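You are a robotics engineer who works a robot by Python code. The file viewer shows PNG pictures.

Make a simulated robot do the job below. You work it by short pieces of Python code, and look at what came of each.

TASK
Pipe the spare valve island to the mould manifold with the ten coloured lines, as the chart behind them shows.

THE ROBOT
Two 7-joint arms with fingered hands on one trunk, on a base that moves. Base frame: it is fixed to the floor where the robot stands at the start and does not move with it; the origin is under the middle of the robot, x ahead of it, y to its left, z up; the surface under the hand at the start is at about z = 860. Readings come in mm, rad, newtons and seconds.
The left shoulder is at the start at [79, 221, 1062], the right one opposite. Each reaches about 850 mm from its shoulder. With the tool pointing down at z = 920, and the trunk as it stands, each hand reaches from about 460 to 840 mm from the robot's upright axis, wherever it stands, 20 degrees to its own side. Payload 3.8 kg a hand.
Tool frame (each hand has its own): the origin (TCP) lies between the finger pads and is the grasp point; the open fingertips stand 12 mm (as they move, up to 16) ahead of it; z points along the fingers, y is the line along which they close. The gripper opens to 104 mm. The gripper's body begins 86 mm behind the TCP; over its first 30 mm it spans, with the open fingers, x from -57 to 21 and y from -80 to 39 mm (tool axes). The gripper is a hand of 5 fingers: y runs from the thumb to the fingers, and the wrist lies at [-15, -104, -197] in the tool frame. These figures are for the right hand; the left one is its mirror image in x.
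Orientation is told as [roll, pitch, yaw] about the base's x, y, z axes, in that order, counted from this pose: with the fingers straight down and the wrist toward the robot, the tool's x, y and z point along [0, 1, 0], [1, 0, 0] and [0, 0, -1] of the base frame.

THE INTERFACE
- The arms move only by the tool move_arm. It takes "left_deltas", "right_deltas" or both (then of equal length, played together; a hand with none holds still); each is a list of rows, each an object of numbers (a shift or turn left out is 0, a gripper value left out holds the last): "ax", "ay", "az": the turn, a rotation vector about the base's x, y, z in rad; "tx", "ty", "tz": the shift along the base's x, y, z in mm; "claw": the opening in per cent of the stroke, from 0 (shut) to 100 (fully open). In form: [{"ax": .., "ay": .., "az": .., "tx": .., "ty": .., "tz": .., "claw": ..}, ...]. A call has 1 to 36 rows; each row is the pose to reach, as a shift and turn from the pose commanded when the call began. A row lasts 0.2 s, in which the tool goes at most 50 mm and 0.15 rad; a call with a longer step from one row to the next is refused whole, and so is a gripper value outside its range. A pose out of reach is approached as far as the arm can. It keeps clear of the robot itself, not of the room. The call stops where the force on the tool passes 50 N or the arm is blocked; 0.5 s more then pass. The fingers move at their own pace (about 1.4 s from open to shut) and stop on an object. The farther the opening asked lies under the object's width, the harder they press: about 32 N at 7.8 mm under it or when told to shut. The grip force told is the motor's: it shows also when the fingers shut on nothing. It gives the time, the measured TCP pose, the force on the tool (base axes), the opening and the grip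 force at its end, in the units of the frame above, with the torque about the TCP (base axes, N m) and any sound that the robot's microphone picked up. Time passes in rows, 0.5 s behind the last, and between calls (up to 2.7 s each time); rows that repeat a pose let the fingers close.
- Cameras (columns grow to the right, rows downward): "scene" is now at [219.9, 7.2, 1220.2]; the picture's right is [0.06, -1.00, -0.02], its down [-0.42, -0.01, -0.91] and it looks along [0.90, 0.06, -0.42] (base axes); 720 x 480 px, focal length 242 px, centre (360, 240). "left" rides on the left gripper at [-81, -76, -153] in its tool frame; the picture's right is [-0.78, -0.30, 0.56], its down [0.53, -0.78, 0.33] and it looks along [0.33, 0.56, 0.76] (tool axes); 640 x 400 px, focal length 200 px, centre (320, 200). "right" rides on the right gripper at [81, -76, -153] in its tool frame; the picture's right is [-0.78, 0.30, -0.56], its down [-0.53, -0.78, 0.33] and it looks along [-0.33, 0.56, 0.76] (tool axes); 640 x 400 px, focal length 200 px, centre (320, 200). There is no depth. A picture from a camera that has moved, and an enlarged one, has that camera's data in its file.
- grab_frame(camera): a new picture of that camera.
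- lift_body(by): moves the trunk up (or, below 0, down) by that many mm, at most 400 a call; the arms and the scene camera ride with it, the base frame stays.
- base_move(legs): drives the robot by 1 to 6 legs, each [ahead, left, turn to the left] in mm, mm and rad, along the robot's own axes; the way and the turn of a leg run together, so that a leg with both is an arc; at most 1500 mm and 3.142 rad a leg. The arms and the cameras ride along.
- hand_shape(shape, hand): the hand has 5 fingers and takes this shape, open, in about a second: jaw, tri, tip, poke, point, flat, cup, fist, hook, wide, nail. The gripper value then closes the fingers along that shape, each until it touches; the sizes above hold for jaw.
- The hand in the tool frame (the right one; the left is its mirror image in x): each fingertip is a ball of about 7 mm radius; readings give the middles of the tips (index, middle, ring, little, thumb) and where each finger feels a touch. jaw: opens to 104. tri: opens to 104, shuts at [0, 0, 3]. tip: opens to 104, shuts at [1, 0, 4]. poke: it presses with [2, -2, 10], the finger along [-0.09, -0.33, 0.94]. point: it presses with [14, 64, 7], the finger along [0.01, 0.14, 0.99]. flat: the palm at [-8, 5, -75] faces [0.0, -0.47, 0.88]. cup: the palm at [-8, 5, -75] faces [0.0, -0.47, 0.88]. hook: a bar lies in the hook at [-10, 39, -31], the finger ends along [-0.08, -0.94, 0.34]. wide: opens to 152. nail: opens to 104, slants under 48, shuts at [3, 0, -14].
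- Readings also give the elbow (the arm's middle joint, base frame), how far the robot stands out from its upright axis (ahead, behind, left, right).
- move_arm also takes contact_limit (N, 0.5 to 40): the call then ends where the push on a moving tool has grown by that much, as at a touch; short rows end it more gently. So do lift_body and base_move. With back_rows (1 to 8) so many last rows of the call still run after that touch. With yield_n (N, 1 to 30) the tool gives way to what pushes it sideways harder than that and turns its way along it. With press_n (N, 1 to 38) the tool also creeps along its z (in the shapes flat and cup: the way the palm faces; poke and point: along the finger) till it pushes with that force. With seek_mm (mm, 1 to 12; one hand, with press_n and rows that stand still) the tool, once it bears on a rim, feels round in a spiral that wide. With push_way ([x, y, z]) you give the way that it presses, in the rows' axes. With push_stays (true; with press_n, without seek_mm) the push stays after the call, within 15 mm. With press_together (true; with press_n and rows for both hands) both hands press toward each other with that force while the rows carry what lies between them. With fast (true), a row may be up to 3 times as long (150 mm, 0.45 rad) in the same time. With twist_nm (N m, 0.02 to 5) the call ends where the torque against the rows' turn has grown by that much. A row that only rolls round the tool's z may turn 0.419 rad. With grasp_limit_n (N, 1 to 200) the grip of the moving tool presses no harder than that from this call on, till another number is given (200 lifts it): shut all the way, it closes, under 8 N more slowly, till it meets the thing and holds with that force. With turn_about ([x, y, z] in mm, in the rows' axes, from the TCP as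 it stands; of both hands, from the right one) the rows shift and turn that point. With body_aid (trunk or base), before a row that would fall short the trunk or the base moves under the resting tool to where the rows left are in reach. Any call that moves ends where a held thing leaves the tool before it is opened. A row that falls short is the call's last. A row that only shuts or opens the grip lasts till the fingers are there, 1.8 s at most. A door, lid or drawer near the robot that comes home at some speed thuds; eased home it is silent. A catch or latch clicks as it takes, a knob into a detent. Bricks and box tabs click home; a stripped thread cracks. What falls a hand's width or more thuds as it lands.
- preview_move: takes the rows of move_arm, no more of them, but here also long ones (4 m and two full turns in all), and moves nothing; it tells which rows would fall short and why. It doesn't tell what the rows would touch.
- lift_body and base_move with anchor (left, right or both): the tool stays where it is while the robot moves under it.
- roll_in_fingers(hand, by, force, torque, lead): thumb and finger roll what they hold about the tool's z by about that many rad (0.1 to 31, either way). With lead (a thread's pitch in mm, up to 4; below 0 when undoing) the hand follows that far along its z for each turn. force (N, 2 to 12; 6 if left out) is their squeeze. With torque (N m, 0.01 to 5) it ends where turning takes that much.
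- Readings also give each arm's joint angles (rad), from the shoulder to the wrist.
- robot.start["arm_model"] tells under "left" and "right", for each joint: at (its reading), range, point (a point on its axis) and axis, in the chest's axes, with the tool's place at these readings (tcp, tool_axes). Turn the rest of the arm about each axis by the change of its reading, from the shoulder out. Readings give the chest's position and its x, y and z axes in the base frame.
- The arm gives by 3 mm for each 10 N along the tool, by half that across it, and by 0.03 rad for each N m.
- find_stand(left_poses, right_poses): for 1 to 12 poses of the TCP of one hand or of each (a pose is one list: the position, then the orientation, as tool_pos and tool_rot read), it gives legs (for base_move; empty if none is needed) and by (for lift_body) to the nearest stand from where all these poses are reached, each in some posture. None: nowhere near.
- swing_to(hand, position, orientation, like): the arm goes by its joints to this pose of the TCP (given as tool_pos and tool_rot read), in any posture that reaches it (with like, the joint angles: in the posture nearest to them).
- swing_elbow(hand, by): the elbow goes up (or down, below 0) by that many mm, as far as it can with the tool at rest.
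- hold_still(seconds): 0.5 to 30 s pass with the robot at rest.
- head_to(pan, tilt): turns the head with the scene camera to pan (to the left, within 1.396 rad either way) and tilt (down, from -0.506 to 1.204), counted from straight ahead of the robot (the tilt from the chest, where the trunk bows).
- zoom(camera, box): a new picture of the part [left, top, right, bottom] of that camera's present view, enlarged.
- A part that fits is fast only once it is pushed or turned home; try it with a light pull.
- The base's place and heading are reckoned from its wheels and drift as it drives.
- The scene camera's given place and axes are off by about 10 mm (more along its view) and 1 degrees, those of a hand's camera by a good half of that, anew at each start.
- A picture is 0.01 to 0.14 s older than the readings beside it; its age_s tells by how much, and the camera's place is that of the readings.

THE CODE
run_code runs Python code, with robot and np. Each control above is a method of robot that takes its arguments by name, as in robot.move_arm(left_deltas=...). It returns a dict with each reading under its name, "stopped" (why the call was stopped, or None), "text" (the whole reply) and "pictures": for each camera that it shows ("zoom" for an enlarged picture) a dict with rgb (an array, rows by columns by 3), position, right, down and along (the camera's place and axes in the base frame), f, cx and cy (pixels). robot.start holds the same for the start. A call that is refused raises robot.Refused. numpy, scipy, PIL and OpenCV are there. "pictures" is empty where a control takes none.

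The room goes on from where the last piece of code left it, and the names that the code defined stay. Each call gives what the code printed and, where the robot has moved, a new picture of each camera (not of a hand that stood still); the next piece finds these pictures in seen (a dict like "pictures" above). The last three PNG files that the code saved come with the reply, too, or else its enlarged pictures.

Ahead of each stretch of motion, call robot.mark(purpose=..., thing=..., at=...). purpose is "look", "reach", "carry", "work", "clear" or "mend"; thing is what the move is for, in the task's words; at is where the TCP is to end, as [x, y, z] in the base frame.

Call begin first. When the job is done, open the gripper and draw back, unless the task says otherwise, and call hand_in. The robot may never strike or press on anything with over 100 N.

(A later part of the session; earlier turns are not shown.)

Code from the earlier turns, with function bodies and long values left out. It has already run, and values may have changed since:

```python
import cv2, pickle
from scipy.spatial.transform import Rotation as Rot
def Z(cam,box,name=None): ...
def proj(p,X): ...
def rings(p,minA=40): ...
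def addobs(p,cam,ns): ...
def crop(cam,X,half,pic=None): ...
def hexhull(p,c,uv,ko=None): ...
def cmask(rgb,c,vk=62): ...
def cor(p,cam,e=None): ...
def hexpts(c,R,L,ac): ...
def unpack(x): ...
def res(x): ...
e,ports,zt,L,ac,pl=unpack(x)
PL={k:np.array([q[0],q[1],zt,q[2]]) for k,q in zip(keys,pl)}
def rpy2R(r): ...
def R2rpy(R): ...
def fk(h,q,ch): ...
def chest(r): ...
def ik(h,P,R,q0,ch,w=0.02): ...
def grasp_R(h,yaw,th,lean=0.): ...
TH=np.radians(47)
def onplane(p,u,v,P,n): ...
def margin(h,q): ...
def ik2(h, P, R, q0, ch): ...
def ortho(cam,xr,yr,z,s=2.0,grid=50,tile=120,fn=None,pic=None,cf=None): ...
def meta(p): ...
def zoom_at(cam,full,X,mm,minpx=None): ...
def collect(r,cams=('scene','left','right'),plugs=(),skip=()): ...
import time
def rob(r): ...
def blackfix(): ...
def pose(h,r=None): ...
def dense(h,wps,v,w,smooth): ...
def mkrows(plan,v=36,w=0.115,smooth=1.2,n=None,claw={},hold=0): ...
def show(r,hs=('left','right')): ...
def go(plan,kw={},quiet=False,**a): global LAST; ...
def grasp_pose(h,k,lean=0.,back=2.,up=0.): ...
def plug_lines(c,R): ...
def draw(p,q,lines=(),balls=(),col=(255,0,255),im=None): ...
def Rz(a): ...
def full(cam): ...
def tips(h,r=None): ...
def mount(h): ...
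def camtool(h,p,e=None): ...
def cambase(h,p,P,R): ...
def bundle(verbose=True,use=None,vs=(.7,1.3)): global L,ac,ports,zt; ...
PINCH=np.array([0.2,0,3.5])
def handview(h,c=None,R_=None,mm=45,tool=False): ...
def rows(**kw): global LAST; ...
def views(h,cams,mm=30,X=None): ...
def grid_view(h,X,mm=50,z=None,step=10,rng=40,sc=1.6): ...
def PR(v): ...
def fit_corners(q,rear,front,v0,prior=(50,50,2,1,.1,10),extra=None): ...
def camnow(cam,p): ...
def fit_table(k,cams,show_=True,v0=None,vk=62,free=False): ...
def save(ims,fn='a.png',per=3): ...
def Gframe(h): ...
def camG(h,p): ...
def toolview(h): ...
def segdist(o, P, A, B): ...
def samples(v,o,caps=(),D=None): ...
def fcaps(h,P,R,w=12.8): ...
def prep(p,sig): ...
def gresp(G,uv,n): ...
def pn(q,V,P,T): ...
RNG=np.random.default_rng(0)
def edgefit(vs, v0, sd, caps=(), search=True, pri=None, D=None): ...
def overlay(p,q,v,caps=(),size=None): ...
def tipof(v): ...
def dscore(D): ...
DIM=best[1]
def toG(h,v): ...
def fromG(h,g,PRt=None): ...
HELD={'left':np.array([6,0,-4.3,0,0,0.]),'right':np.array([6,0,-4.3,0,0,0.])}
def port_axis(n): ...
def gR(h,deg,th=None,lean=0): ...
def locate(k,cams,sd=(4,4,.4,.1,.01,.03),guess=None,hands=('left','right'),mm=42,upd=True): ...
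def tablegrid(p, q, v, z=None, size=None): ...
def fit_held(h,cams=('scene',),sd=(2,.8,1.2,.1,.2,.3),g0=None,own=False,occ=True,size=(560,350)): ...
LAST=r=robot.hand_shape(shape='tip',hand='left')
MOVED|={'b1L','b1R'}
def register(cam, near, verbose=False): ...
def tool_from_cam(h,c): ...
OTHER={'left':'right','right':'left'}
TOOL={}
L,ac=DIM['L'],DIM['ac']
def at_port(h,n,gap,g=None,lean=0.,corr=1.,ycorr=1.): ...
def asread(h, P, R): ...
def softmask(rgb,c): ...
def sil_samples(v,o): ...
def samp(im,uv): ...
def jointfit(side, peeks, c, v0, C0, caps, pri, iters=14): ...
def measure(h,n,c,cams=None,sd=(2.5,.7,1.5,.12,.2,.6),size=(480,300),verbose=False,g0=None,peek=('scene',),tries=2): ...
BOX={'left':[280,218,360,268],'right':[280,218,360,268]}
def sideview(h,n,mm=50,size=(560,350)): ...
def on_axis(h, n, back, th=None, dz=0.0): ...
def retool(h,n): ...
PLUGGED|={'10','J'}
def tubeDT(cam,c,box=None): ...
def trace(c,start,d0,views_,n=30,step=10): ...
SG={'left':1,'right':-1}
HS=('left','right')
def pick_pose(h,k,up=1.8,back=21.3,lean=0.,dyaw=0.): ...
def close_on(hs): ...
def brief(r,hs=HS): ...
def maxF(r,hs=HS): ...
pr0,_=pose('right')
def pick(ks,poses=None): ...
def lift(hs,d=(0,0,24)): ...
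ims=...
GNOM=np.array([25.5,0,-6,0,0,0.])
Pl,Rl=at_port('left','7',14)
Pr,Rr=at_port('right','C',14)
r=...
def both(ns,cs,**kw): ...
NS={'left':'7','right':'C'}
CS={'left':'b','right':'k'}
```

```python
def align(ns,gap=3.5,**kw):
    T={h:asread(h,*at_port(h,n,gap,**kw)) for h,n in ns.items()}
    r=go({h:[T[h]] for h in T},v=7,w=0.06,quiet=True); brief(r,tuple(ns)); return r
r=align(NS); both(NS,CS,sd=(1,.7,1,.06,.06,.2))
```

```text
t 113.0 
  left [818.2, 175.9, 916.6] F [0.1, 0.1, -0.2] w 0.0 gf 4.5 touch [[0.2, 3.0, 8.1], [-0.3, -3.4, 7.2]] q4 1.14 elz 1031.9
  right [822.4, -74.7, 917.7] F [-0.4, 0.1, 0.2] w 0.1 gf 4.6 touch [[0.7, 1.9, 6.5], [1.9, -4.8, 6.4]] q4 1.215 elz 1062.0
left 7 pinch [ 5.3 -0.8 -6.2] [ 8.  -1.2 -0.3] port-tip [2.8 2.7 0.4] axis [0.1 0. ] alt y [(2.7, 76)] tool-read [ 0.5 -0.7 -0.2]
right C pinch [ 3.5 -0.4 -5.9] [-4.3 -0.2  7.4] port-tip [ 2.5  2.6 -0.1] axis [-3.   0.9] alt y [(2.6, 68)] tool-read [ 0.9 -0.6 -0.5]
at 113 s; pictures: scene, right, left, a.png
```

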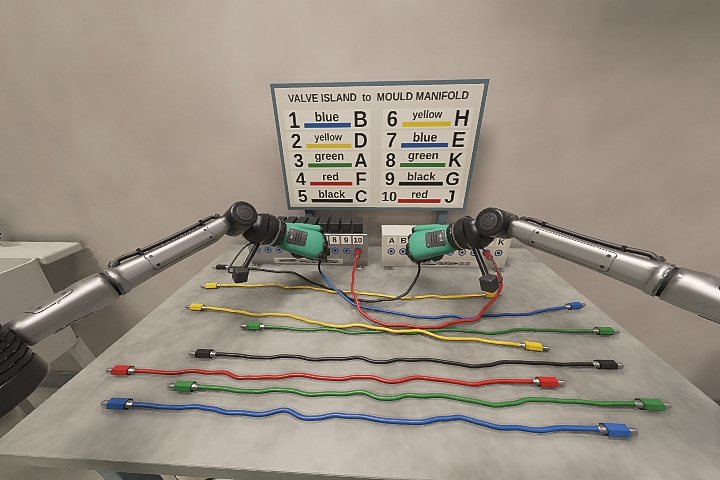

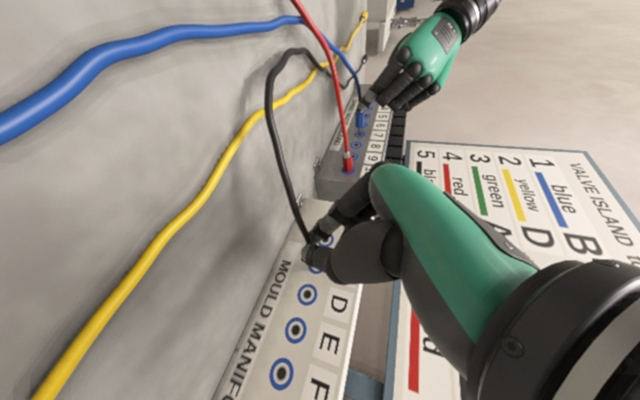

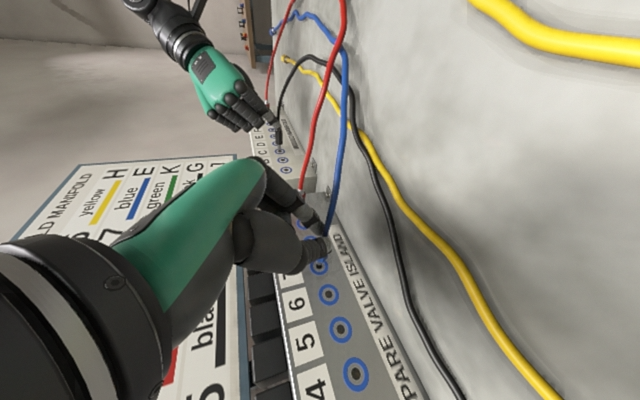

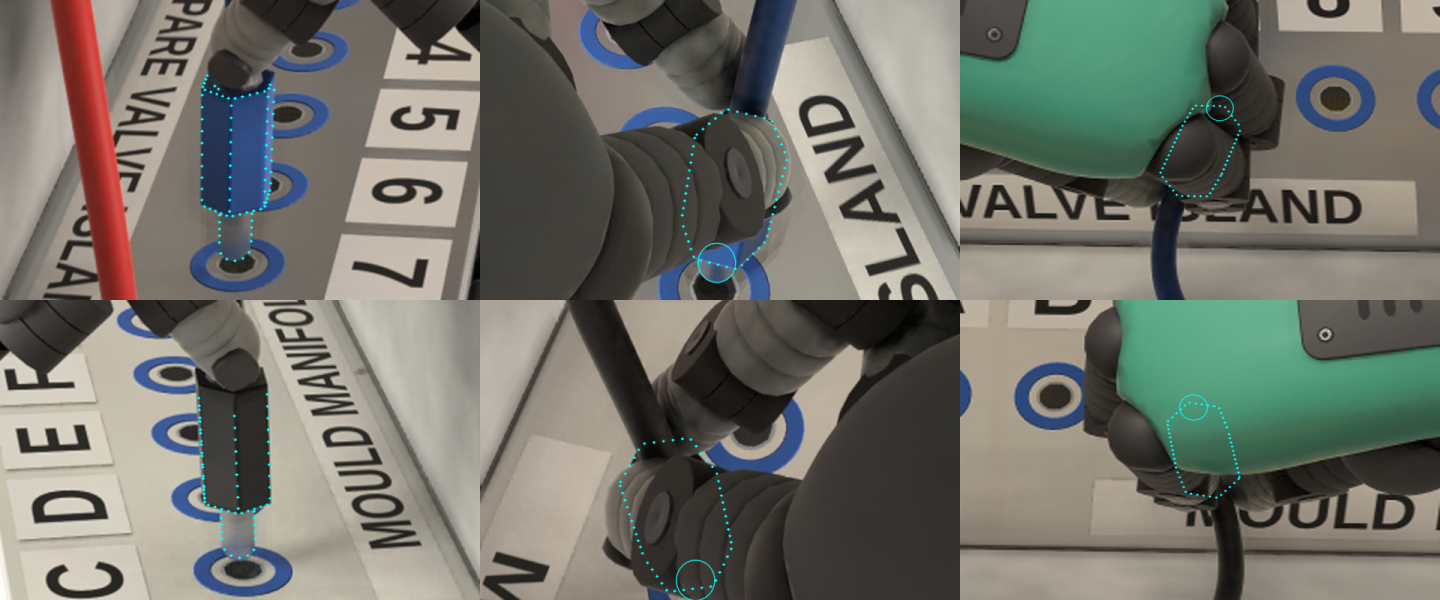

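```python
def side_big(h,n,mm=40):
    v=fromG(h,HELD[h],TOOL[h]); f0,cc=register(OTHER[h],ports[n]); p=zoom_at(OTHER[h],f0,v[:3]+PR(v)[:,0]*3,mm,minpx=10); return p,{**p,**cc},v
def yawscan(h,n,c,dys=(-3,0,3),sc=2):
    p,q,v=side_big(h,n); P,R=TOOL[h]; caps=fcaps(h,P,R,w=9.3); ims=[]
    for dy in dys:
        v0=v.copy(); v0[3]+=np.radians(dy); f=v[:3]-PR(v)[:,0]*21.5; v0[:3]=f+PR(v0)[:,0]*21.5
        sd=np.array([2,.05,1,.0005,.05,.2]); v0[0]+=(v0[1]-v[1])*1.3*np.sign((v[:3]-q['position'])[1])*0.4
        vv,_,_=edgefit([(p,q)],v0,sd,caps)
        im=cv2.resize(p['rgb'],None,fx=sc,fy=sc,interpolation=cv2.INTER_CUBIC); q2={**q,'f':q['f']*sc,'cx':q['cx']*sc,'cy':q['cy']*sc}
        Ps,T,K=samples(vv,q['position'])
        for u in proj(q2,vv[:3]+Ps@PR(vv).T): cv2.circle(im,tuple(np.round((u-.5)*16).astype(int)),20,(0,255,255),-1,cv2.LINE_AA,4)
        cx=int(proj(q2,v[:3])[0]); ims.append(im[:,max(cx-170,0):cx+170]); print(dy,(ports[n]-tipof(vv)).round(1))
    return ims
save(yawscan('right','C','k'),per=3)
```

```text
-3 [1.9 5.2 0.2]
0 [ 2.5  2.6 -0.2]
3 [ 3.   0.1 -0.5]
at 113 s; pictures: a.png
```

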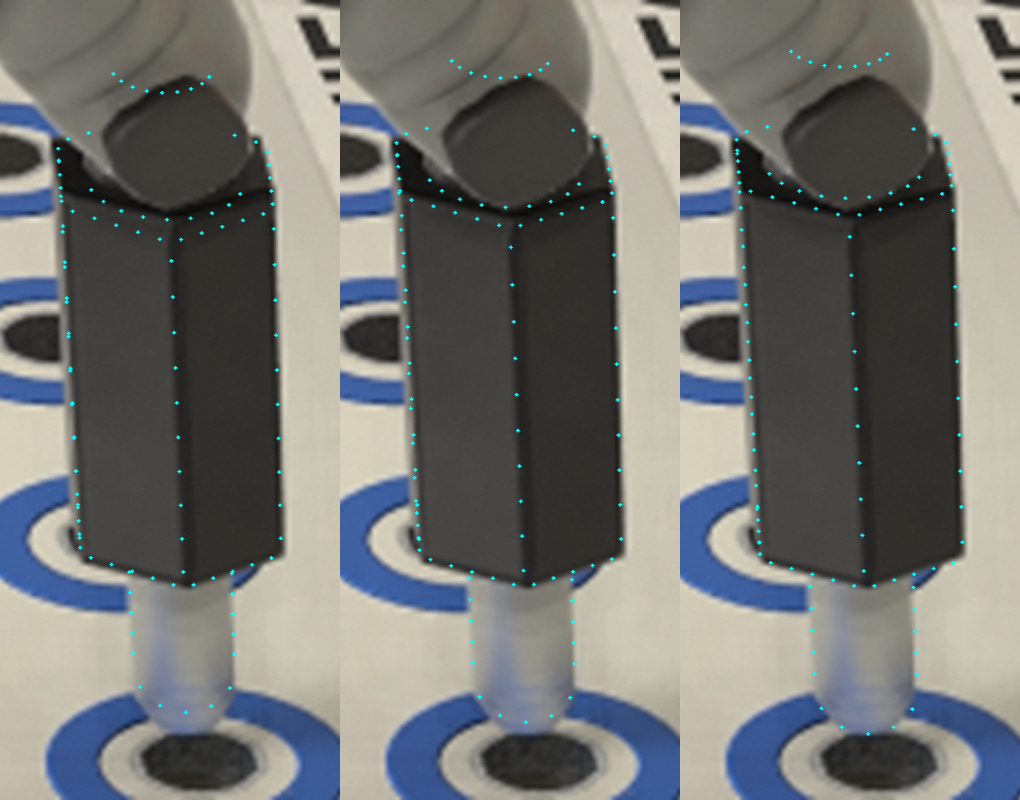

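```python
def sidecaps(h,P,R):
    c=fcaps(h,P,R,w=8.8); c[0]=(c[0][0],c[0][1],5.6); return c
def score(V,mu,side,peeks,c,caps,M,sc,sig,pri,cache):
    S=-0.5*(pri(V)**2).sum(1)
    for j,((p,q),s,m) in enumerate(zip(side+peeks,sc,M)):
        if j<len(side):
            P,T,K=samples(mu,q['position'],caps); keep=K!=3; P,T,K=P[keep],T[keep],K[keep]
            if (j,sig) not in cache: cache[j,sig]=prep(p,max(sig*s,1))
            w=np.where(np.abs(T[:,0])<.9,2.2,1.)
            if len(P)>3: S+=(np.tanh(gresp(cache[j,sig],*pn(q,V,P,T))/32)*w).sum(1)
        if c=='k' and j>=len(side): continue
        P,T=sil_samples(mu,q['position']); uv,n=pn(q,V,P,T); n=n*np.sign(((uv-proj(q,V[:,:3])[:,None])*n).sum(-1,keepdims=True))
        sg=max(sig*s*(1 if j<len(side) else 1.5),1)
        if (j,sig,'m') not in cache: cache[j,sig,'m']=cv2.GaussianBlur(m,(0,0),sg)
        mb=cache[j,sig,'m']; S+=np.maximum(samp(mb,uv-n*sg)-samp(mb,uv+n*sg),0).sum(1)*(.6 if j<len(side) else 1.3)
    return S
def measure(h,n,c,cams=None,sd=(2.5,.7,1.5,.12,.2,.6),verbose=False,g0=None,peek=('scene',),dys=(-6,-3,0,3,6),tries=1):
    fo,co=register(h,ports[n],verbose); P,R=tool_from_cam(h,co); TOOL[h]=(P,R); G=R@Gframe(h)
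    v0=fromG(h,HELD[h] if g0 is None else np.array(g0,float),(P,R)); side=[]; peeks=[]
    for cam in (cams or (OTHER[h],)):
        f0,cc=register(cam,ports[n],verbose); p=zoom_at(cam,f0,v0[:3]+PR(v0)[:,0]*3,44,minpx=12)
        if p is not None: side.append((p,{**p,**cc}))
    p=Z(h,BOX[h]); peeks.append((p,{**p,**co}))
    for cam in peek:
        f0,cc=register(cam,ports[n],verbose); p=zoom_at(cam,f0,v0[:3],32,minpx=14); peeks.append((p,{**p,**cc}))
    caps=sidecaps(h,P,R); sd=np.array(sd); arm=21.5; f0=v0[:3]-PR(v0)[:,0]*arm; f0=f0-G[:,1]*((f0-P)@G[:,1]+.3)
    def pri(V):
        Rs=Rot.from_euler('ZYX',V[:,3:6]).as_matrix(); return np.hstack([(V[:,:3]-arm*Rs[:,:,0]-f0)@G,V[:,3:]-v0[3:]])/sd
    v,cov,nn=edgefit(side,v0,[2.5,2,3,*sd[3:]],caps,pri=pri)
    M=[softmask(p['rgb'],c) for p,q in side+peeks]; sc=[q['f']/((v[:3]-q['position'])@q['along']) for p,q in side+peeks]; cache={}; res=[]
    k=cov[:,3]/cov[3,3]; Cc=cov-np.outer(k,k)*cov[3,3]
    for dy in dys:
        mu=v+k*np.radians(dy); Cv=Cc*6+np.outer(k,k)*np.radians(1.2)**2+np.diag([.25,.25,.25,.003,.008,.03])**2
        for sig in (.4,.4,.3,.3,.22,.22,.17,.17):
            V=RNG.multivariate_normal(mu,Cv,260); V[0]=mu; S=score(V,mu,side,peeks,c,caps,M,sc,sig,pri,cache)
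            E=V[np.argsort(-S)[:26]]; mu=E[:12].mean(0); Cv=np.cov(E.T)*1.3+0.2*Cv
        res.append((score(mu[None],v,side,peeks,c,caps,M,sc,.17,pri,cache)[0],mu))
    v=max(res,key=lambda x:x[0])[1]
    g=np.r_[G.T@(v[:3]-P),Rot.from_matrix(G.T@PR(v)).as_euler('ZYX')]; g[5]=(g[5]+np.pi/6)%(np.pi/3)-np.pi/6
    print(h,n,'pinch',(g[:3]-arm*PR(g)[:,0]).round(1),np.degrees(g[3:]).round(1),'port-tip',(ports[n]-tipof(v)).round(1),'axis',np.degrees(v[3:5]).round(1),'alts',' '.join(f'{(ports[n]-tipof(m))[1]:.1f}:{s:.0f}' for s,m in res),'tool-read',(P-pose(h)[0]).round(1))
    HELD[h]=g; ims=[]
    for j,(p,q) in enumerate(side+peeks[:1]):
        s=1.5; im=cv2.resize(p['rgb'],None,fx=s,fy=s,interpolation=cv2.INTER_CUBIC); q2={**q,'f':q['f']*s,'cx':q['cx']*s,'cy':q['cy']*s}; Rv=PR(v)
        if j<len(side): Ps,_,K=samples(v,q['position']); Ps=Ps[K!=3]
        else: Ps=sil_samples(v,q['position'])[0][::2]; im=draw(p,q2,[],[(v[:3]+Rv[:,0]*(L/2+DIM['sl']-3.45),3.45)],im=im)
        for u in proj(q2,v[:3]+Ps@Rv.T): cv2.circle(im,tuple(np.round((u-.5)*16).astype(int)),20,(0,255,255),-1,cv2.LINE_AA,4)
        cx=int(np.clip(proj(q2,v[:3])[0],150,im.shape[1]-150)); ims.append(im[:600,cx-150:cx+150])
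    return v,ims
def both(ns,cs,**kw):
    ims=[]
    for h in ns:
        try: ims+=measure(h,ns[h],cs[h],**kw)[1]
        except Exception as ex: print(h,'fit failed',repr(ex))
    save(ims,per=6)
t0=time.time(); both(NS,CS,sd=(1.5,.7,1,.08,.06,.2)); print(time.time()-t0)
```

```text
left 7 pinch [ 6.2 -1.  -6.3] [ 7.9 -1.2 -0.5] port-tip [2.4 2.2 0.5] axis [-0. -0.] alts 2.2:127 2.2:127 2.2:127 2.2:127 2.2:127 tool-read [ 0.   0.2 -0.3]
right C pinch [ 3.3 -0.9 -5.9] [-2.3 -0.4  7.4] port-tip [ 2.6  1.4 -0.4] axis [-0.9  0.6] alts 1.4:129 1.4:129 1.4:129 1.4:129 -0.5:122 tool-read [ 0.9 -0.6 -0.5]
52.56300210952759
at 113 s; pictures: a.png
```

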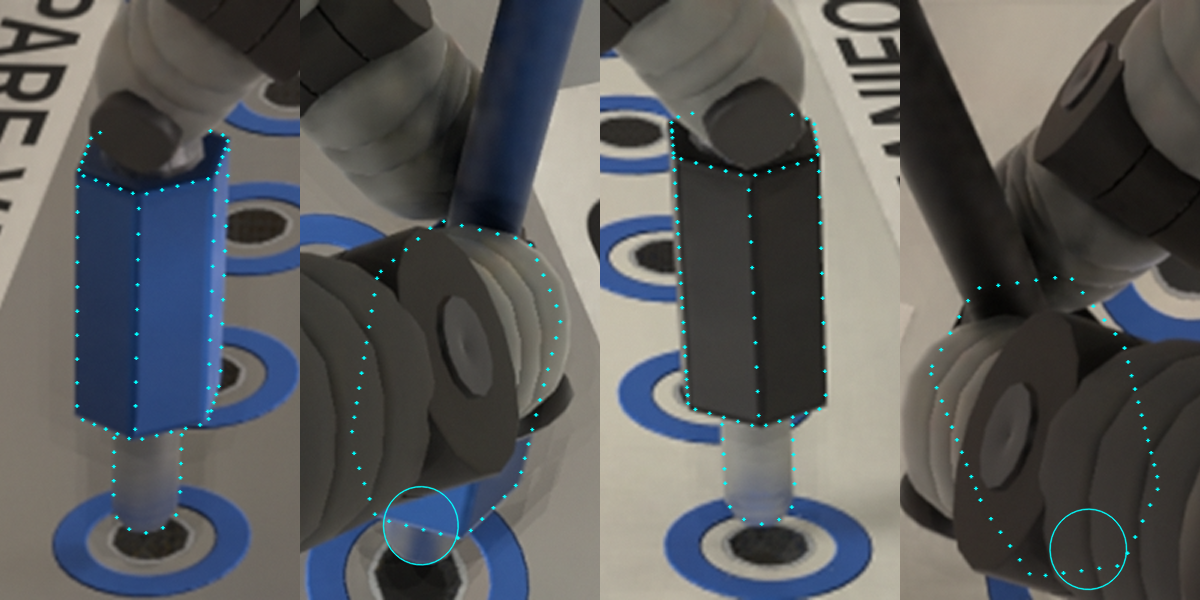

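```python
def err(h,n): return ports[n]-tipof(fromG(h,HELD[h],TOOL[h]))
def enter(ns,adj={},depth=6.5):
    kw={}; p0={h:pose(h)[0] for h in ns}
    for h,n in ns.items():
        e=err(h,n)+adj.get(h,0); xs=np.r_[min(.5,e[0]-2),max(e[0]-1.5,.5),np.linspace(e[0],e[0]+depth,5)]
        kw[h+'_deltas']=[dict(tx=float(x),ty=float(e[1]),tz=float(e[2])) for x in xs]
    r=rows(**kw,contact_limit=3.5); brief(r,tuple(ns))
    for h,n in ns.items(): print('  travel',h,(pose(h)[0]-p0[h]).round(1),'gap was',err(h,n)[0].round(1))
    return r
def sides(ns,own=True):
    ims=[]
    for h,n in ns.items():
        o=OTHER[h]; p=zoom_at(o,full(o),ports[n]-[22,0,0],46); c=int(np.clip(proj(camnow(o,p),ports[n]-[22,0,0])[0],120,520)); ims.append(p['rgb'][:,c-120:c+120])
        if own: ims.append(Z(h,BOX[h])['rgb'][:,200:440])
    return ims
robot.mark(purpose='work',thing='blue plug into port 7, black plug into port C',at=(pose('right')[0]+[9,1,0]).tolist())
r=enter(NS,adj={'right':np.array([0,-.6,0])}); save(sides(NS),per=6)
```

```text
t 114.9 
  left [825.9, 178.5, 917.8] F [-2.3, -0.9, -0.3] w 0.0 gf 5.2 touch [[0.2, 3.1, 8.0], [-0.4, -2.6, 7.1]] q4 1.077 elz 1031.4
  right [830.1, -74.6, 916.6] F [-3.5, -0.5, -0.5] w 0.1 gf 5.2 touch [[1.3, 2.6, 6.2], [1.5, -5.0, 8.0]] q4 1.155 elz 1058.6
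  travel left [7.7 2.6 1.2] gap was 2.4
  travel right [ 7.7  0.1 -1.1] gap was 2.6
at 115 s; pictures: scene, right, left, a.png
```

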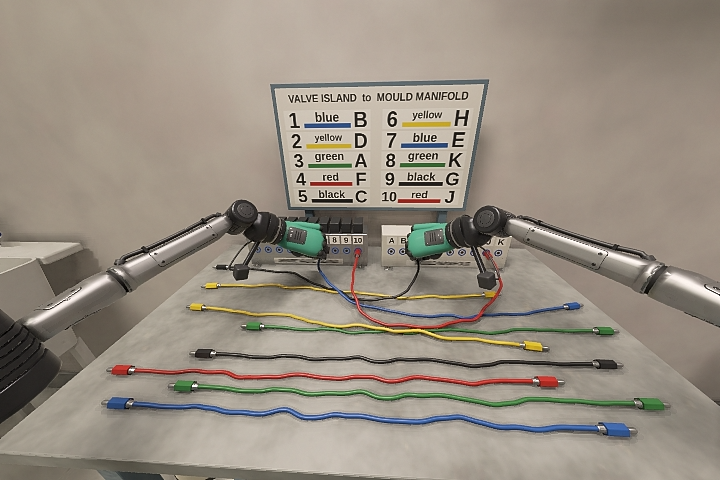

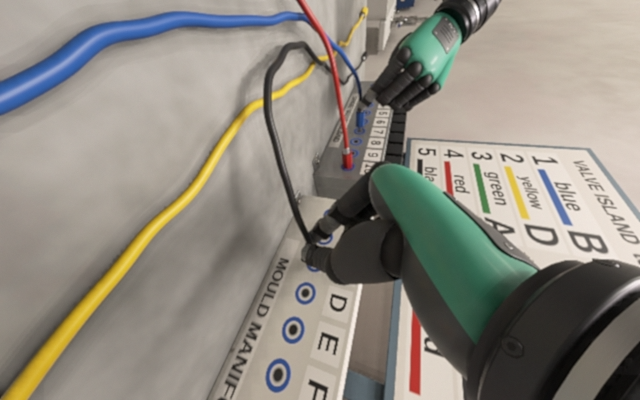

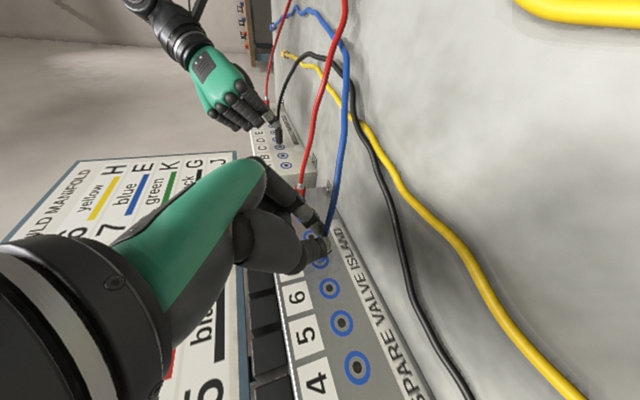

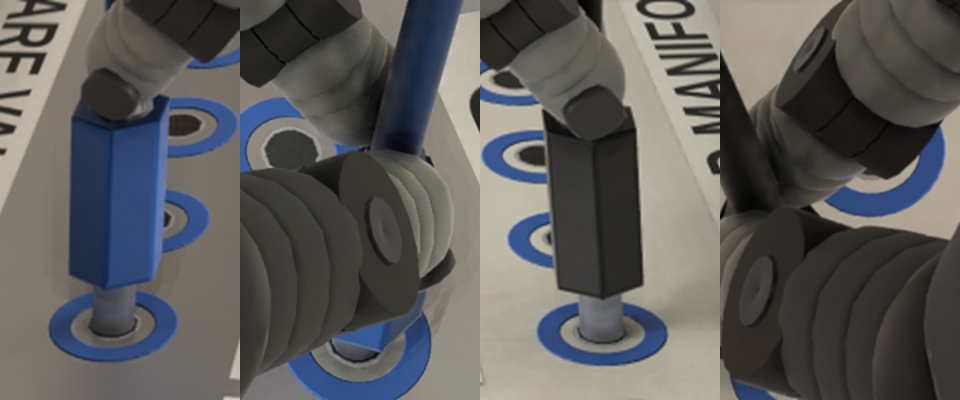

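```python
def meanF(r,h): return np.array(r.get(h+'_mean force',r[h+'_wrist_force']),float)
def push(ds,null=0.,feed=.08,n=4):
    kw={}
    for h,d in ds.items():
        F=meanF(LAST,h); cy,cz=np.clip(F[1]*null,-1.5,1.5),np.clip(F[2]*null,-1.2,.6)
        kw[h+'_deltas']=[dict(tx=float(d*s),ty=float(cy*min(2*s,1)+(SG[h]*feed+.011)*d*s),tz=float(cz*min(2*s,1))) for s in list((np.arange(n)+1)/n)+[1,1]]
    r=rows(**kw,grasp_limit_n=12); brief(r,tuple(ds)); return r
robot.mark(purpose='work',thing='blue plug into port 7, black plug into port C',at=(pose('right')[0]+[11,0,0]).tolist())
r=push({'left':9,'right':9},null=.5); save(sides(NS),per=6); print(r['left_fingertips'][::4],r['right_fingertips'][::4])
```

```text
t 116.6 
  left [832.4, 178.6, 919.1] F [-7.71, -0.18, -0.68] w 0.0 gf 5.2 touch [[-1.7, 2.3, 8.6], [-3.2, -2.0, 6.9]] q4 1.012 elz 1030.9
  right [836.5, -75.8, 916.2] F [-7.15, -0.28, 0.07] w 0.1 gf 5.3 touch [[2.5, 1.1, 6.1], [0.8, -5.0, 6.7]] q4 1.1 elz 1055.7
[[-2.7, 7.9, 5.5], [-0.5, -8.5, 3.8]] [[2.5, 5.8, 5.4], [-0.2, -10.1, 3.6]]
at 117 s; pictures: scene, right, left, a.png
```

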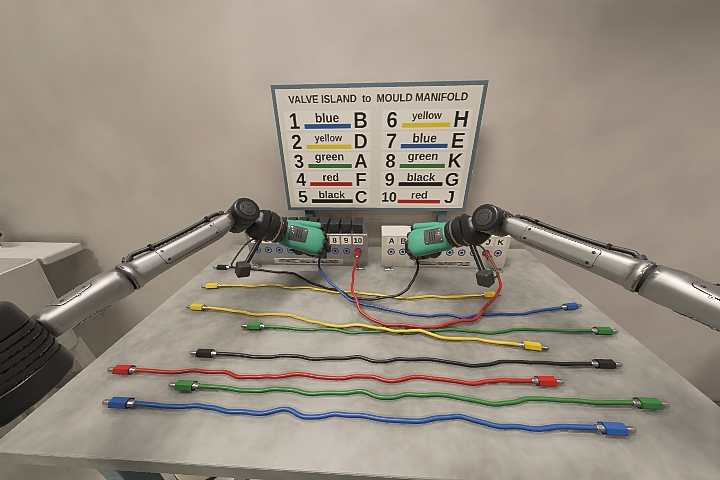

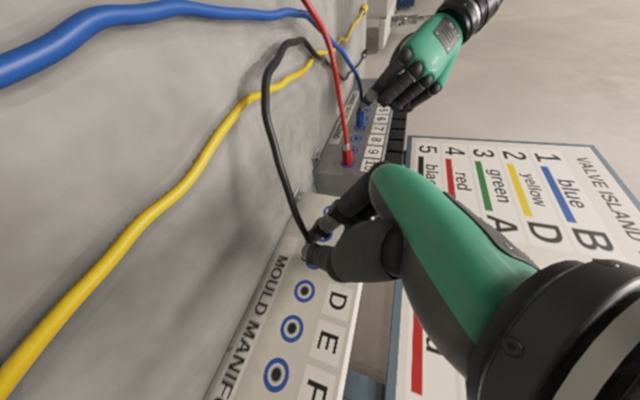

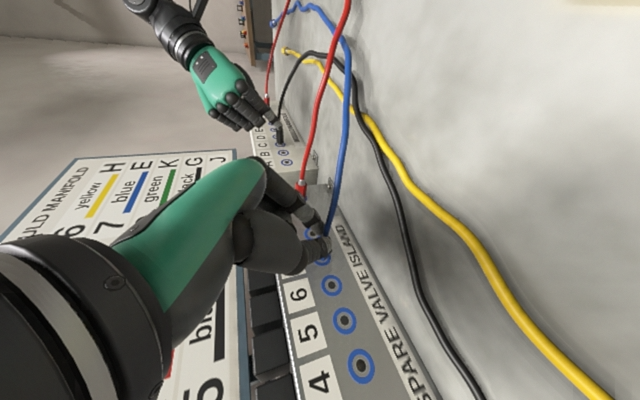

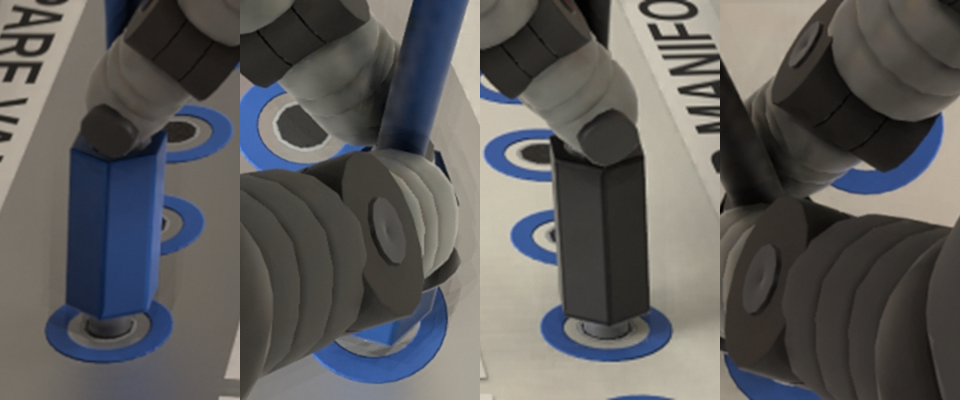

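```python
r=push({'left':10,'right':10},null=.5); save(sides(NS),per=6); print(r['left_fingertips'][::4],r['right_fingertips'][::4])
```

```text
t 118.3  heard: snap
  left [840.9, 178.0, 922.2] F [-10.4, -0.59, 1.31] w 0.0 gf 5.3 touch [[-1.8, 4.1, 8.0], [-1.5, -2.0, 6.9]] q4 0.934 elz 1033.3
  right [842.7, -76.1, 916.5] F [-14.62, 0.02, -0.95] w 0.1 gf 12.1 touch [[0.9, 2.7, 6.6], [0.7, -4.3, 5.5]] q4 1.031 elz 1054.3
[[-2.0, 7.0, 4.8], [-2.5, -4.6, 1.9]] [[0.9, 6.3, 5.0], [-0.4, -9.6, 4.7]]
at 118 s; pictures: scene, right, left, a.png
```

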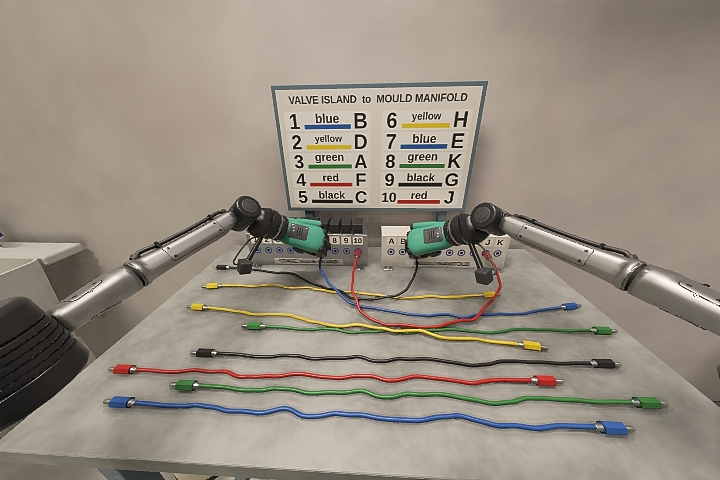

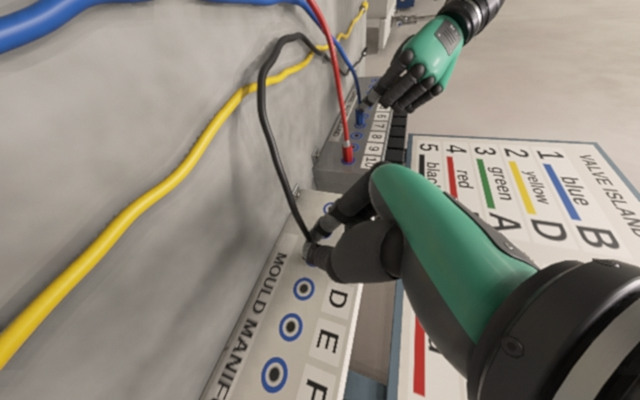

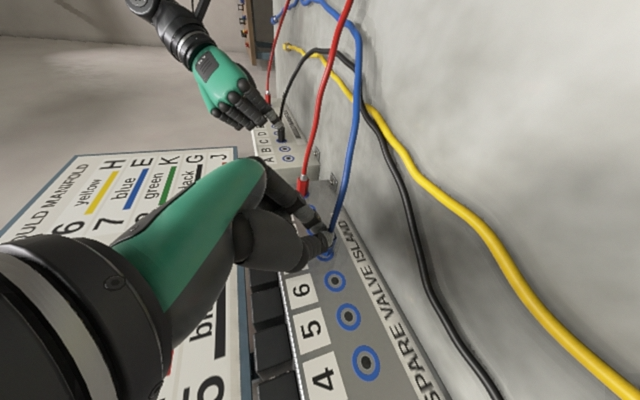

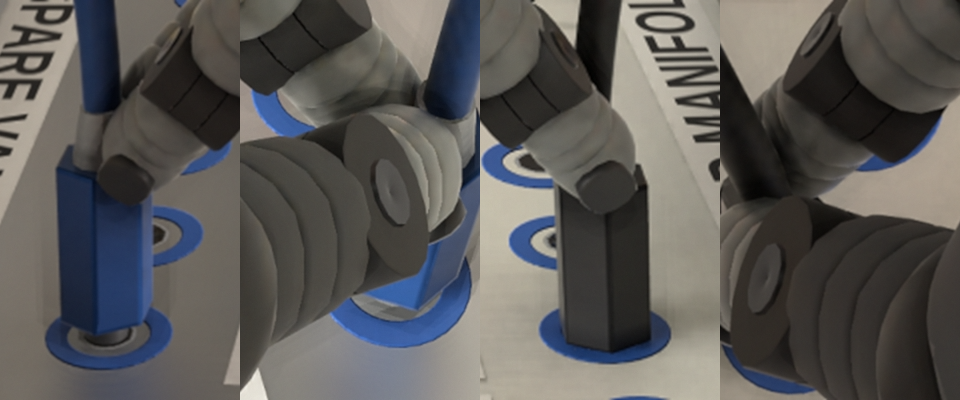

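```python
def lead(h): return -meanF(LAST,h)[0]*0.6
def reseat_rows(h,n,back=37.5,th=np.radians(54),dz=-1.8,opn=12):
    retool(h,n); P,R=asread(h,*on_axis(h,n,back,th,dz)); p0,R0_=pose(h); F=meanF(LAST,h)
    d=P-p0+F*[0.27,0.2,0.2]; d[2]-=-F[0]*0.07*-1; w=Rot.from_matrix(R@R0_.T).as_rotvec(); un=min(d[0],-lead(h)-.5)
    out=[dict(tx=un*.7,claw=opn),dict(tx=un,ty=d[1]*.4,tz=d[2]*.2,**dict(zip(('ax','ay','az'),w*.4))),dict(tx=d[0],ty=d[1],tz=d[2],**dict(zip(('ax','ay','az'),w*.85)))]
    out+=[dict(tx=d[0],ty=d[1],tz=d[2],**dict(zip(('ax','ay','az'),w)))]
    return [{k:float(v) for k,v in x.items()} for x in out]
def pull_rows(h,n=4,extra=3.5):
    d=lead(h)+extra; return [dict(tx=float(-d*s),ty=float(-SG[h]*.06*d*s)) for s in ([.4,.8,1]+[1]*9)[:n]]
robot.mark(purpose='mend',thing='blue plug in port 7',at=[836,176.,911])
r=rows(left_deltas=reseat_rows('left','7')+[reseat_rows('left','7')[-1]],right_deltas=pull_rows('right',5)); brief(r)
def recentre_close(ns,back=37.5,th=np.radians(54),dz=-1.8):
    kw={}
    for h,n in ns.items():
        retool(h,n); P,R=asread(h,*on_axis(h,n,back,th,dz)); d=P-pose(h)[0]; print('  left over',h,d.round(1)); x=dict(tx=float(d[0]),ty=float(d[1]),tz=float(d[2]))
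        kw[h+'_deltas']=[x,{**x,'claw':0}]
    r=rows(**kw,grasp_limit_n=12); brief(r,tuple(ns)); return r
r=recentre_close({'left':'7'}); i0=sides(NS)
robot.mark(purpose='work',thing='blue plug into port 7',at=(pose('left')[0]+[6,0,0]).tolist())
r=push({'left':15},null=.4,n=5,feed=.1); save(i0+sides({'left':'7'}),per=6)
```

```text
t 120.5 
  left [837.4, 176.1, 909.3] F [-0.1, 0.1, -0.1] w 11.8 gf 0.1 touch [] q4 1.258 elz 1026.2
  right [839.7, -77.2, 916.8] F [3.9, 0.5, -0.3] w 0.1 gf 5.2 touch [[0.4, 3.7, 8.2], [-0.5, -3.6, 7.6]] q4 1.103 elz 1054.7
  left over left [-3.3 -0.6  2.2]
t 122.0 
  left [833.9, 177.1, 907.7] F [-7.6, 3.6, -0.6] w 0.1 gf 11.9 touch [[0.0, 3.2, 4.1], [4.5, -0.9, 4.6]] q4 1.283 elz 1028.2
t 123.7  heard: snap
  left [840.6, 178.4, 908.8] F [-22.52, 2.19, -0.03] w 0.1 gf 11.9 touch [[-1.3, 3.9, 2.3], [4.6, -2.3, 4.0]] q4 1.218 elz 1025.8
at 124 s; pictures: scene, right, left, a.png
```

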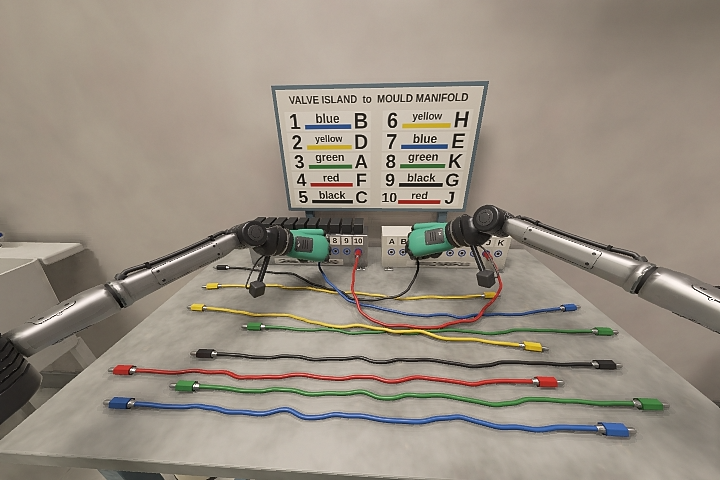

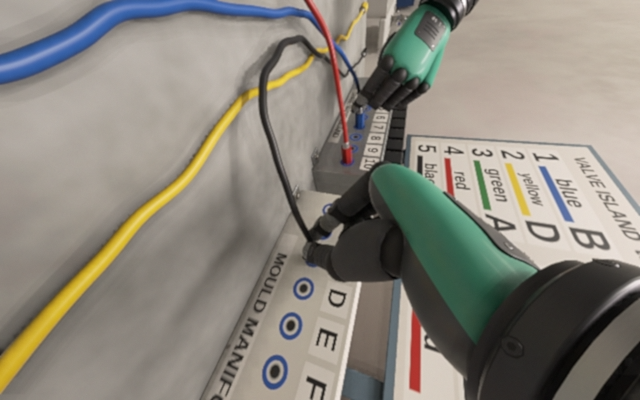

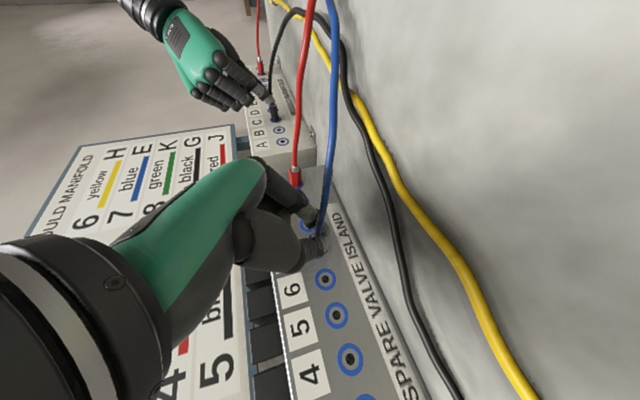

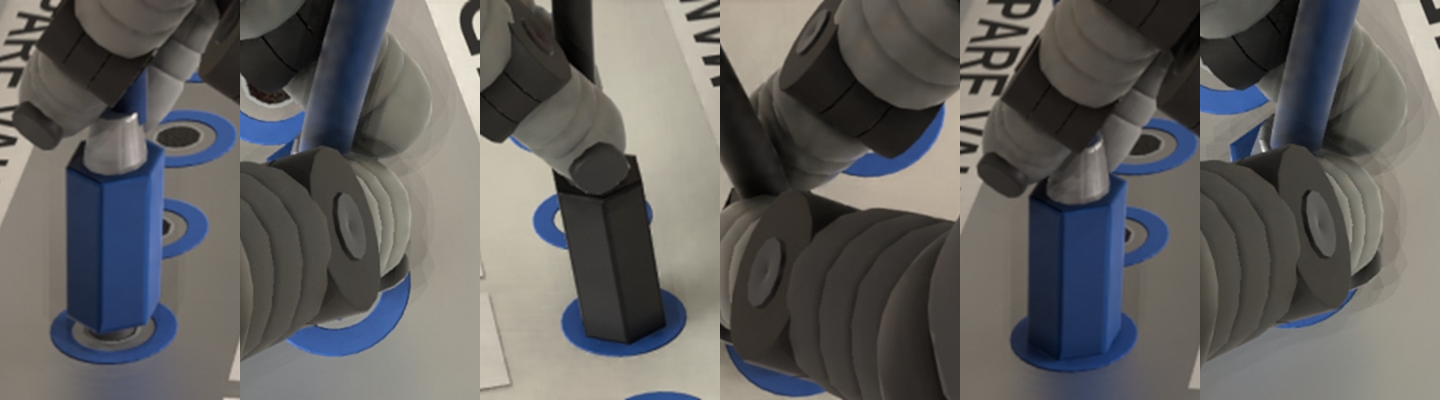

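```python
robot.mark(purpose='work',thing='blue plug in port 7, light pull',at=(pose('left')[0]+[-6,0,0]).tolist())
r=rows(left_deltas=pull_rows('left',5)); brief(r); i0=sides({'left':'7'})
PLUGGED|={'7','C'}
o=ortho('scene',(560,900),(-450,500),zt-3,s=1.4,fn='b.png')
ims=[]
for k,cams in (('y1L',('scene',)),('y1R',('scene',))):
    v,vs,im=locate(k,cams); ims+=im
save(i0+ims,'a.png',per=4)
```

```text
t 124.9 
  left [836.2, 178.0, 909.0] F [5.76, 1.04, 0.03] w 0.1 gf 12.3 touch [[1.2, 3.5, 5.5], [4.4, -0.8, 4.2]] q4 1.279 elz 1025.1
  right [838.9, -75.6, 916.7] F [-0.66, 0.47, 0.17] w 0.1 gf 5.0 touch [[1.5, 3.6, 7.2], [-0.3, -2.6, 7.0]] q4 1.105 elz 1053.0
y1L [754.7 437.7 867.3] [98.  -0.3 -0.3] moved [-0.2  1.9] [(87, 112)]
y1R [ 752.6 -233.1  867.2] [-83.6  -0.4  -0.1] moved [-0.9  0.6] [(64, 111)]
at 125 s; pictures: scene, left, b.png
```

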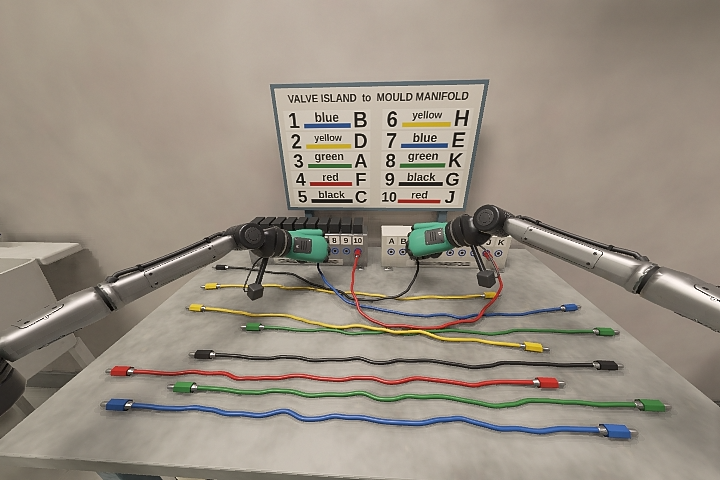

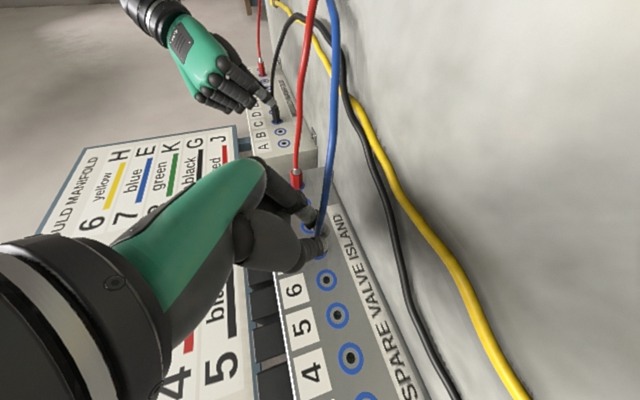

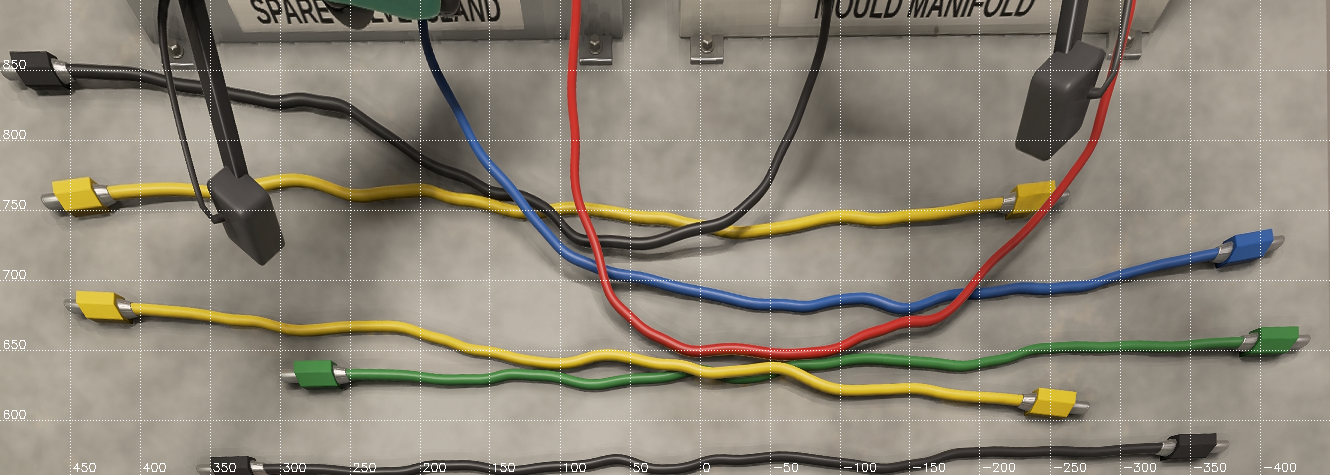

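```python
BACK={'left':19.8,'right':21.}
def release(hs=HS,opn=15):
    kw={h+'_deltas':[dict(tx=float(max(meanF(LAST,h)[0],0)*.5),claw=opn),dict(tx=0.,tz=2.),dict(tx=-4,tz=13),dict(tx=-12,tz=30)] for h in hs}
    r=rows(**kw); return r
def approach(ks,vias,v=32,**pk):
    T={h:pick_pose(h,k,back=BACK[h],**pk.get(h,{})) for h,k in ks.items()}
    r=go({h:list(vias[h])+[(T[h][0]+[0,0,45],T[h][1]),(T[h][0]+[0,0,9],T[h][1])] for h in T},v=v,smooth=1.5,quiet=True); brief(r,tuple(T)); return T
robot.mark(purpose='clear',thing='blue plug in 7, black plug in C',at=(pose('right')[0]+[-12,0,30]).tolist())
r=release(); brief(r)
KS={'left':'y1L','right':'y1R'}
robot.mark(purpose='reach',thing='both plugs of the far yellow line',at=pick_pose('right','y1R')[0].tolist())
T=approach(KS,{'left':[([790,280,965],gR('left',45))],'right':[([785,-130,965],gR('right',-40))]})
def relocate(ks):
    ims=[]
    for h,k in ks.items():
        v,vs,im=locate(k,(h,),sd=(2,2,.5,.05,.01,.03),hands=(h,)); ims+=[cv2.resize(im[0],(400,250),interpolation=cv2.INTER_AREA)]
    return ims
save(relocate(KS),per=2)
```

```text
t 126.2 
  left [820.3, 177.3, 939.9] F [-0.3, -0.7, 1.4] w 17.5 gf 0.0 touch [] q4 1.367 elz 1039.5
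  right [827.2, -76.5, 947.4] F [0.6, -1.4, 0.4] w 16.4 gf 0.1 touch [] q4 1.18 elz 1078.4
t 130.3 
  left [756.7, 416.1, 882.3] F [0.2, -0.5, -0.2] w 17.5 gf 0.1 touch [] q4 1.339 elz 1048.0
  right [747.4, -210.1, 881.1] F [1.0, -0.1, 0.1] w 16.4 gf 0.0 touch [] q4 1.518 elz 1103.6
y1L [755.7 437.7 867.6] [98.  -0.2 -0. ] moved [1. 0.] [(59, 74)]
y1R [ 752.3 -233.   866.6] [-83.2   0.   -0.1] moved [-0.3  0.1] [(56, 72)]
at 130 s; pictures: scene, right, left, a.png
```

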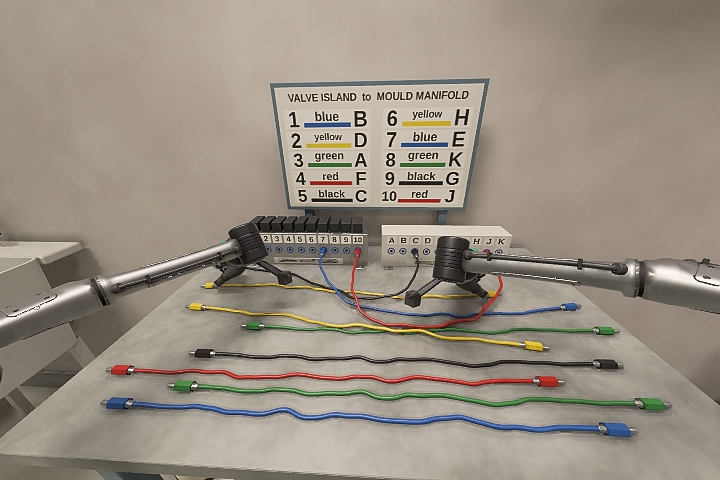

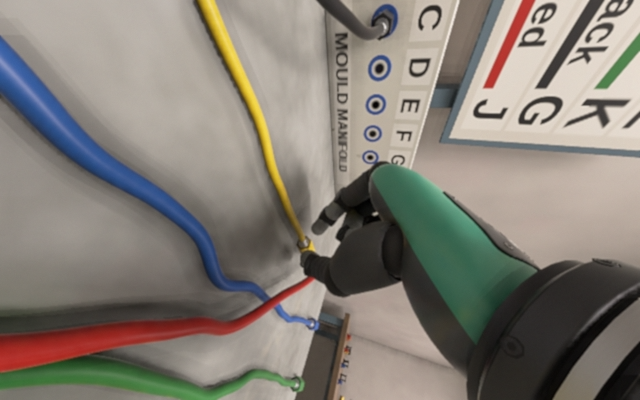

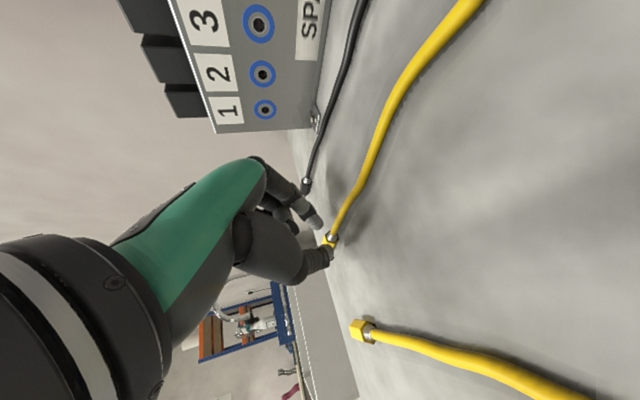

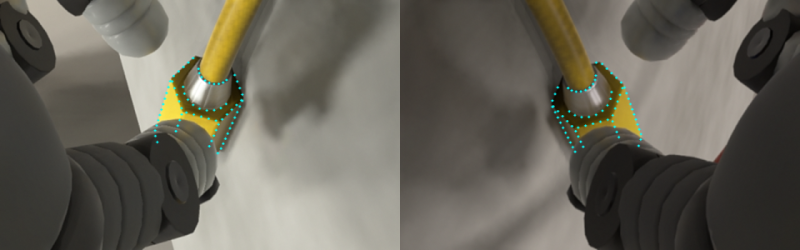

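```python
def close_on(hs):
    kw={h+'_deltas':[{},{},dict(claw=0),{}] for h in hs}
    r=rows(**kw,press_n=1.8,push_way=[0,0,-1],grasp_limit_n=10); brief(r,hs); return r
def held(r,hs): return all(len([t for t in r.get(h+'_touch',[]) if t is not None and t!='-'])>=2 and r[h+'_gripper_force']>2 for h in hs)
def pick(ks,**pk):
    T={h:pick_pose(h,k,back=BACK[h],**pk.get(h,{})) for h,k in ks.items()}
    r=go({h:[T[h]] for h in T},v=6,n=3,quiet=True)
    if maxF(r,T)>5: brief(r,T); print('contact on the way down'); return False
    r=close_on(tuple(T)); MOVED.update(ks.values())
    for h in ks: HELD[h]=GNOM.copy()
    return held(r,ks)
def standoff(h,n,gap=13,up=0):
    P,R=at_port(h,n,gap); return P+[0,0,up],R
NS={'left':'6','right':'H'}; CS={'left':'y','right':'y'}
if pick(KS):
    pl0,_=pose('left'); pr0,_=pose('right')
    robot.mark(purpose='carry',thing='far yellow line to ports 6 and H',at=standoff('right','H')[0].tolist())
    r=go({'left':[(pl0+[0,0,22],None),([728,365,928],gR('left',72)),([705,275,942],gR('left',30,50)),([745,213,940],gR('left',3,49)),standoff('left','6',up=16)],
          'right':[(pr0+[-2,14,6],None),(pr0+[0,28,18],gR('right',-78)),([762,-190,925],gR('right',-48)),([780,-222,932],gR('right',-16)),standoff('right','H')]},v=17,w=0.085,smooth=1.6,quiet=True); brief(r)
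    both(NS,CS)
```

```text
t 134.2 
  left [759.2, 415.0, 871.6] F [0.47, -0.05, 2.04] w 0.7 gf 3.6 touch [[-0.7, 5.0, 6.9], [-0.7, -4.0, 4.5]] q4 1.319 elz 1042.3
  right [751.4, -208.1, 872.8] F [0.19, 0.21, 2.14] w 0.1 gf 5.0 touch [[1.3, 7.0, 11.1], [0.1, -3.6, 7.0]] q4 1.497 elz 1096.1
t 140.1 
  left [810.6, 206.6, 931.1] F [-0.2, 0.6, -0.4] w 0.1 gf 4.7 touch [[-1.4, 2.4, 7.2], [-1.0, -4.1, 6.8]] q4 1.306 elz 1052.7
  right [813.6, -237.1, 913.7] F [0.1, 1.0, -0.2] w 0.1 gf 4.3 touch [[-1.0, 3.5, 8.1], [-0.8, -3.8, 6.1]] q4 1.157 elz 1066.6
left 6 pinch [ 4.6 -0.1 -5.8] [-0.1 -6.9 -0.5] port-tip [ 12.1   0.3 -20.6] axis [ 0.2 -6.9] alts 0.4:101 0.3:101 0.2:101 0.2:101 0.3:101 tool-read [-0.7  1.4 -0.2]
right H pinch [ 5.1  0.7 -5. ] [-7.2 -0.4 -3.8] port-tip [11.3  6.   1.1] axis [-6.7 -0.1] alts 6.0:140 6.0:140 6.0:140 6.0:140 6.0:140 tool-read [1.  0.5 0.5]
at 140 s; pictures: scene, right, left, a.png
```

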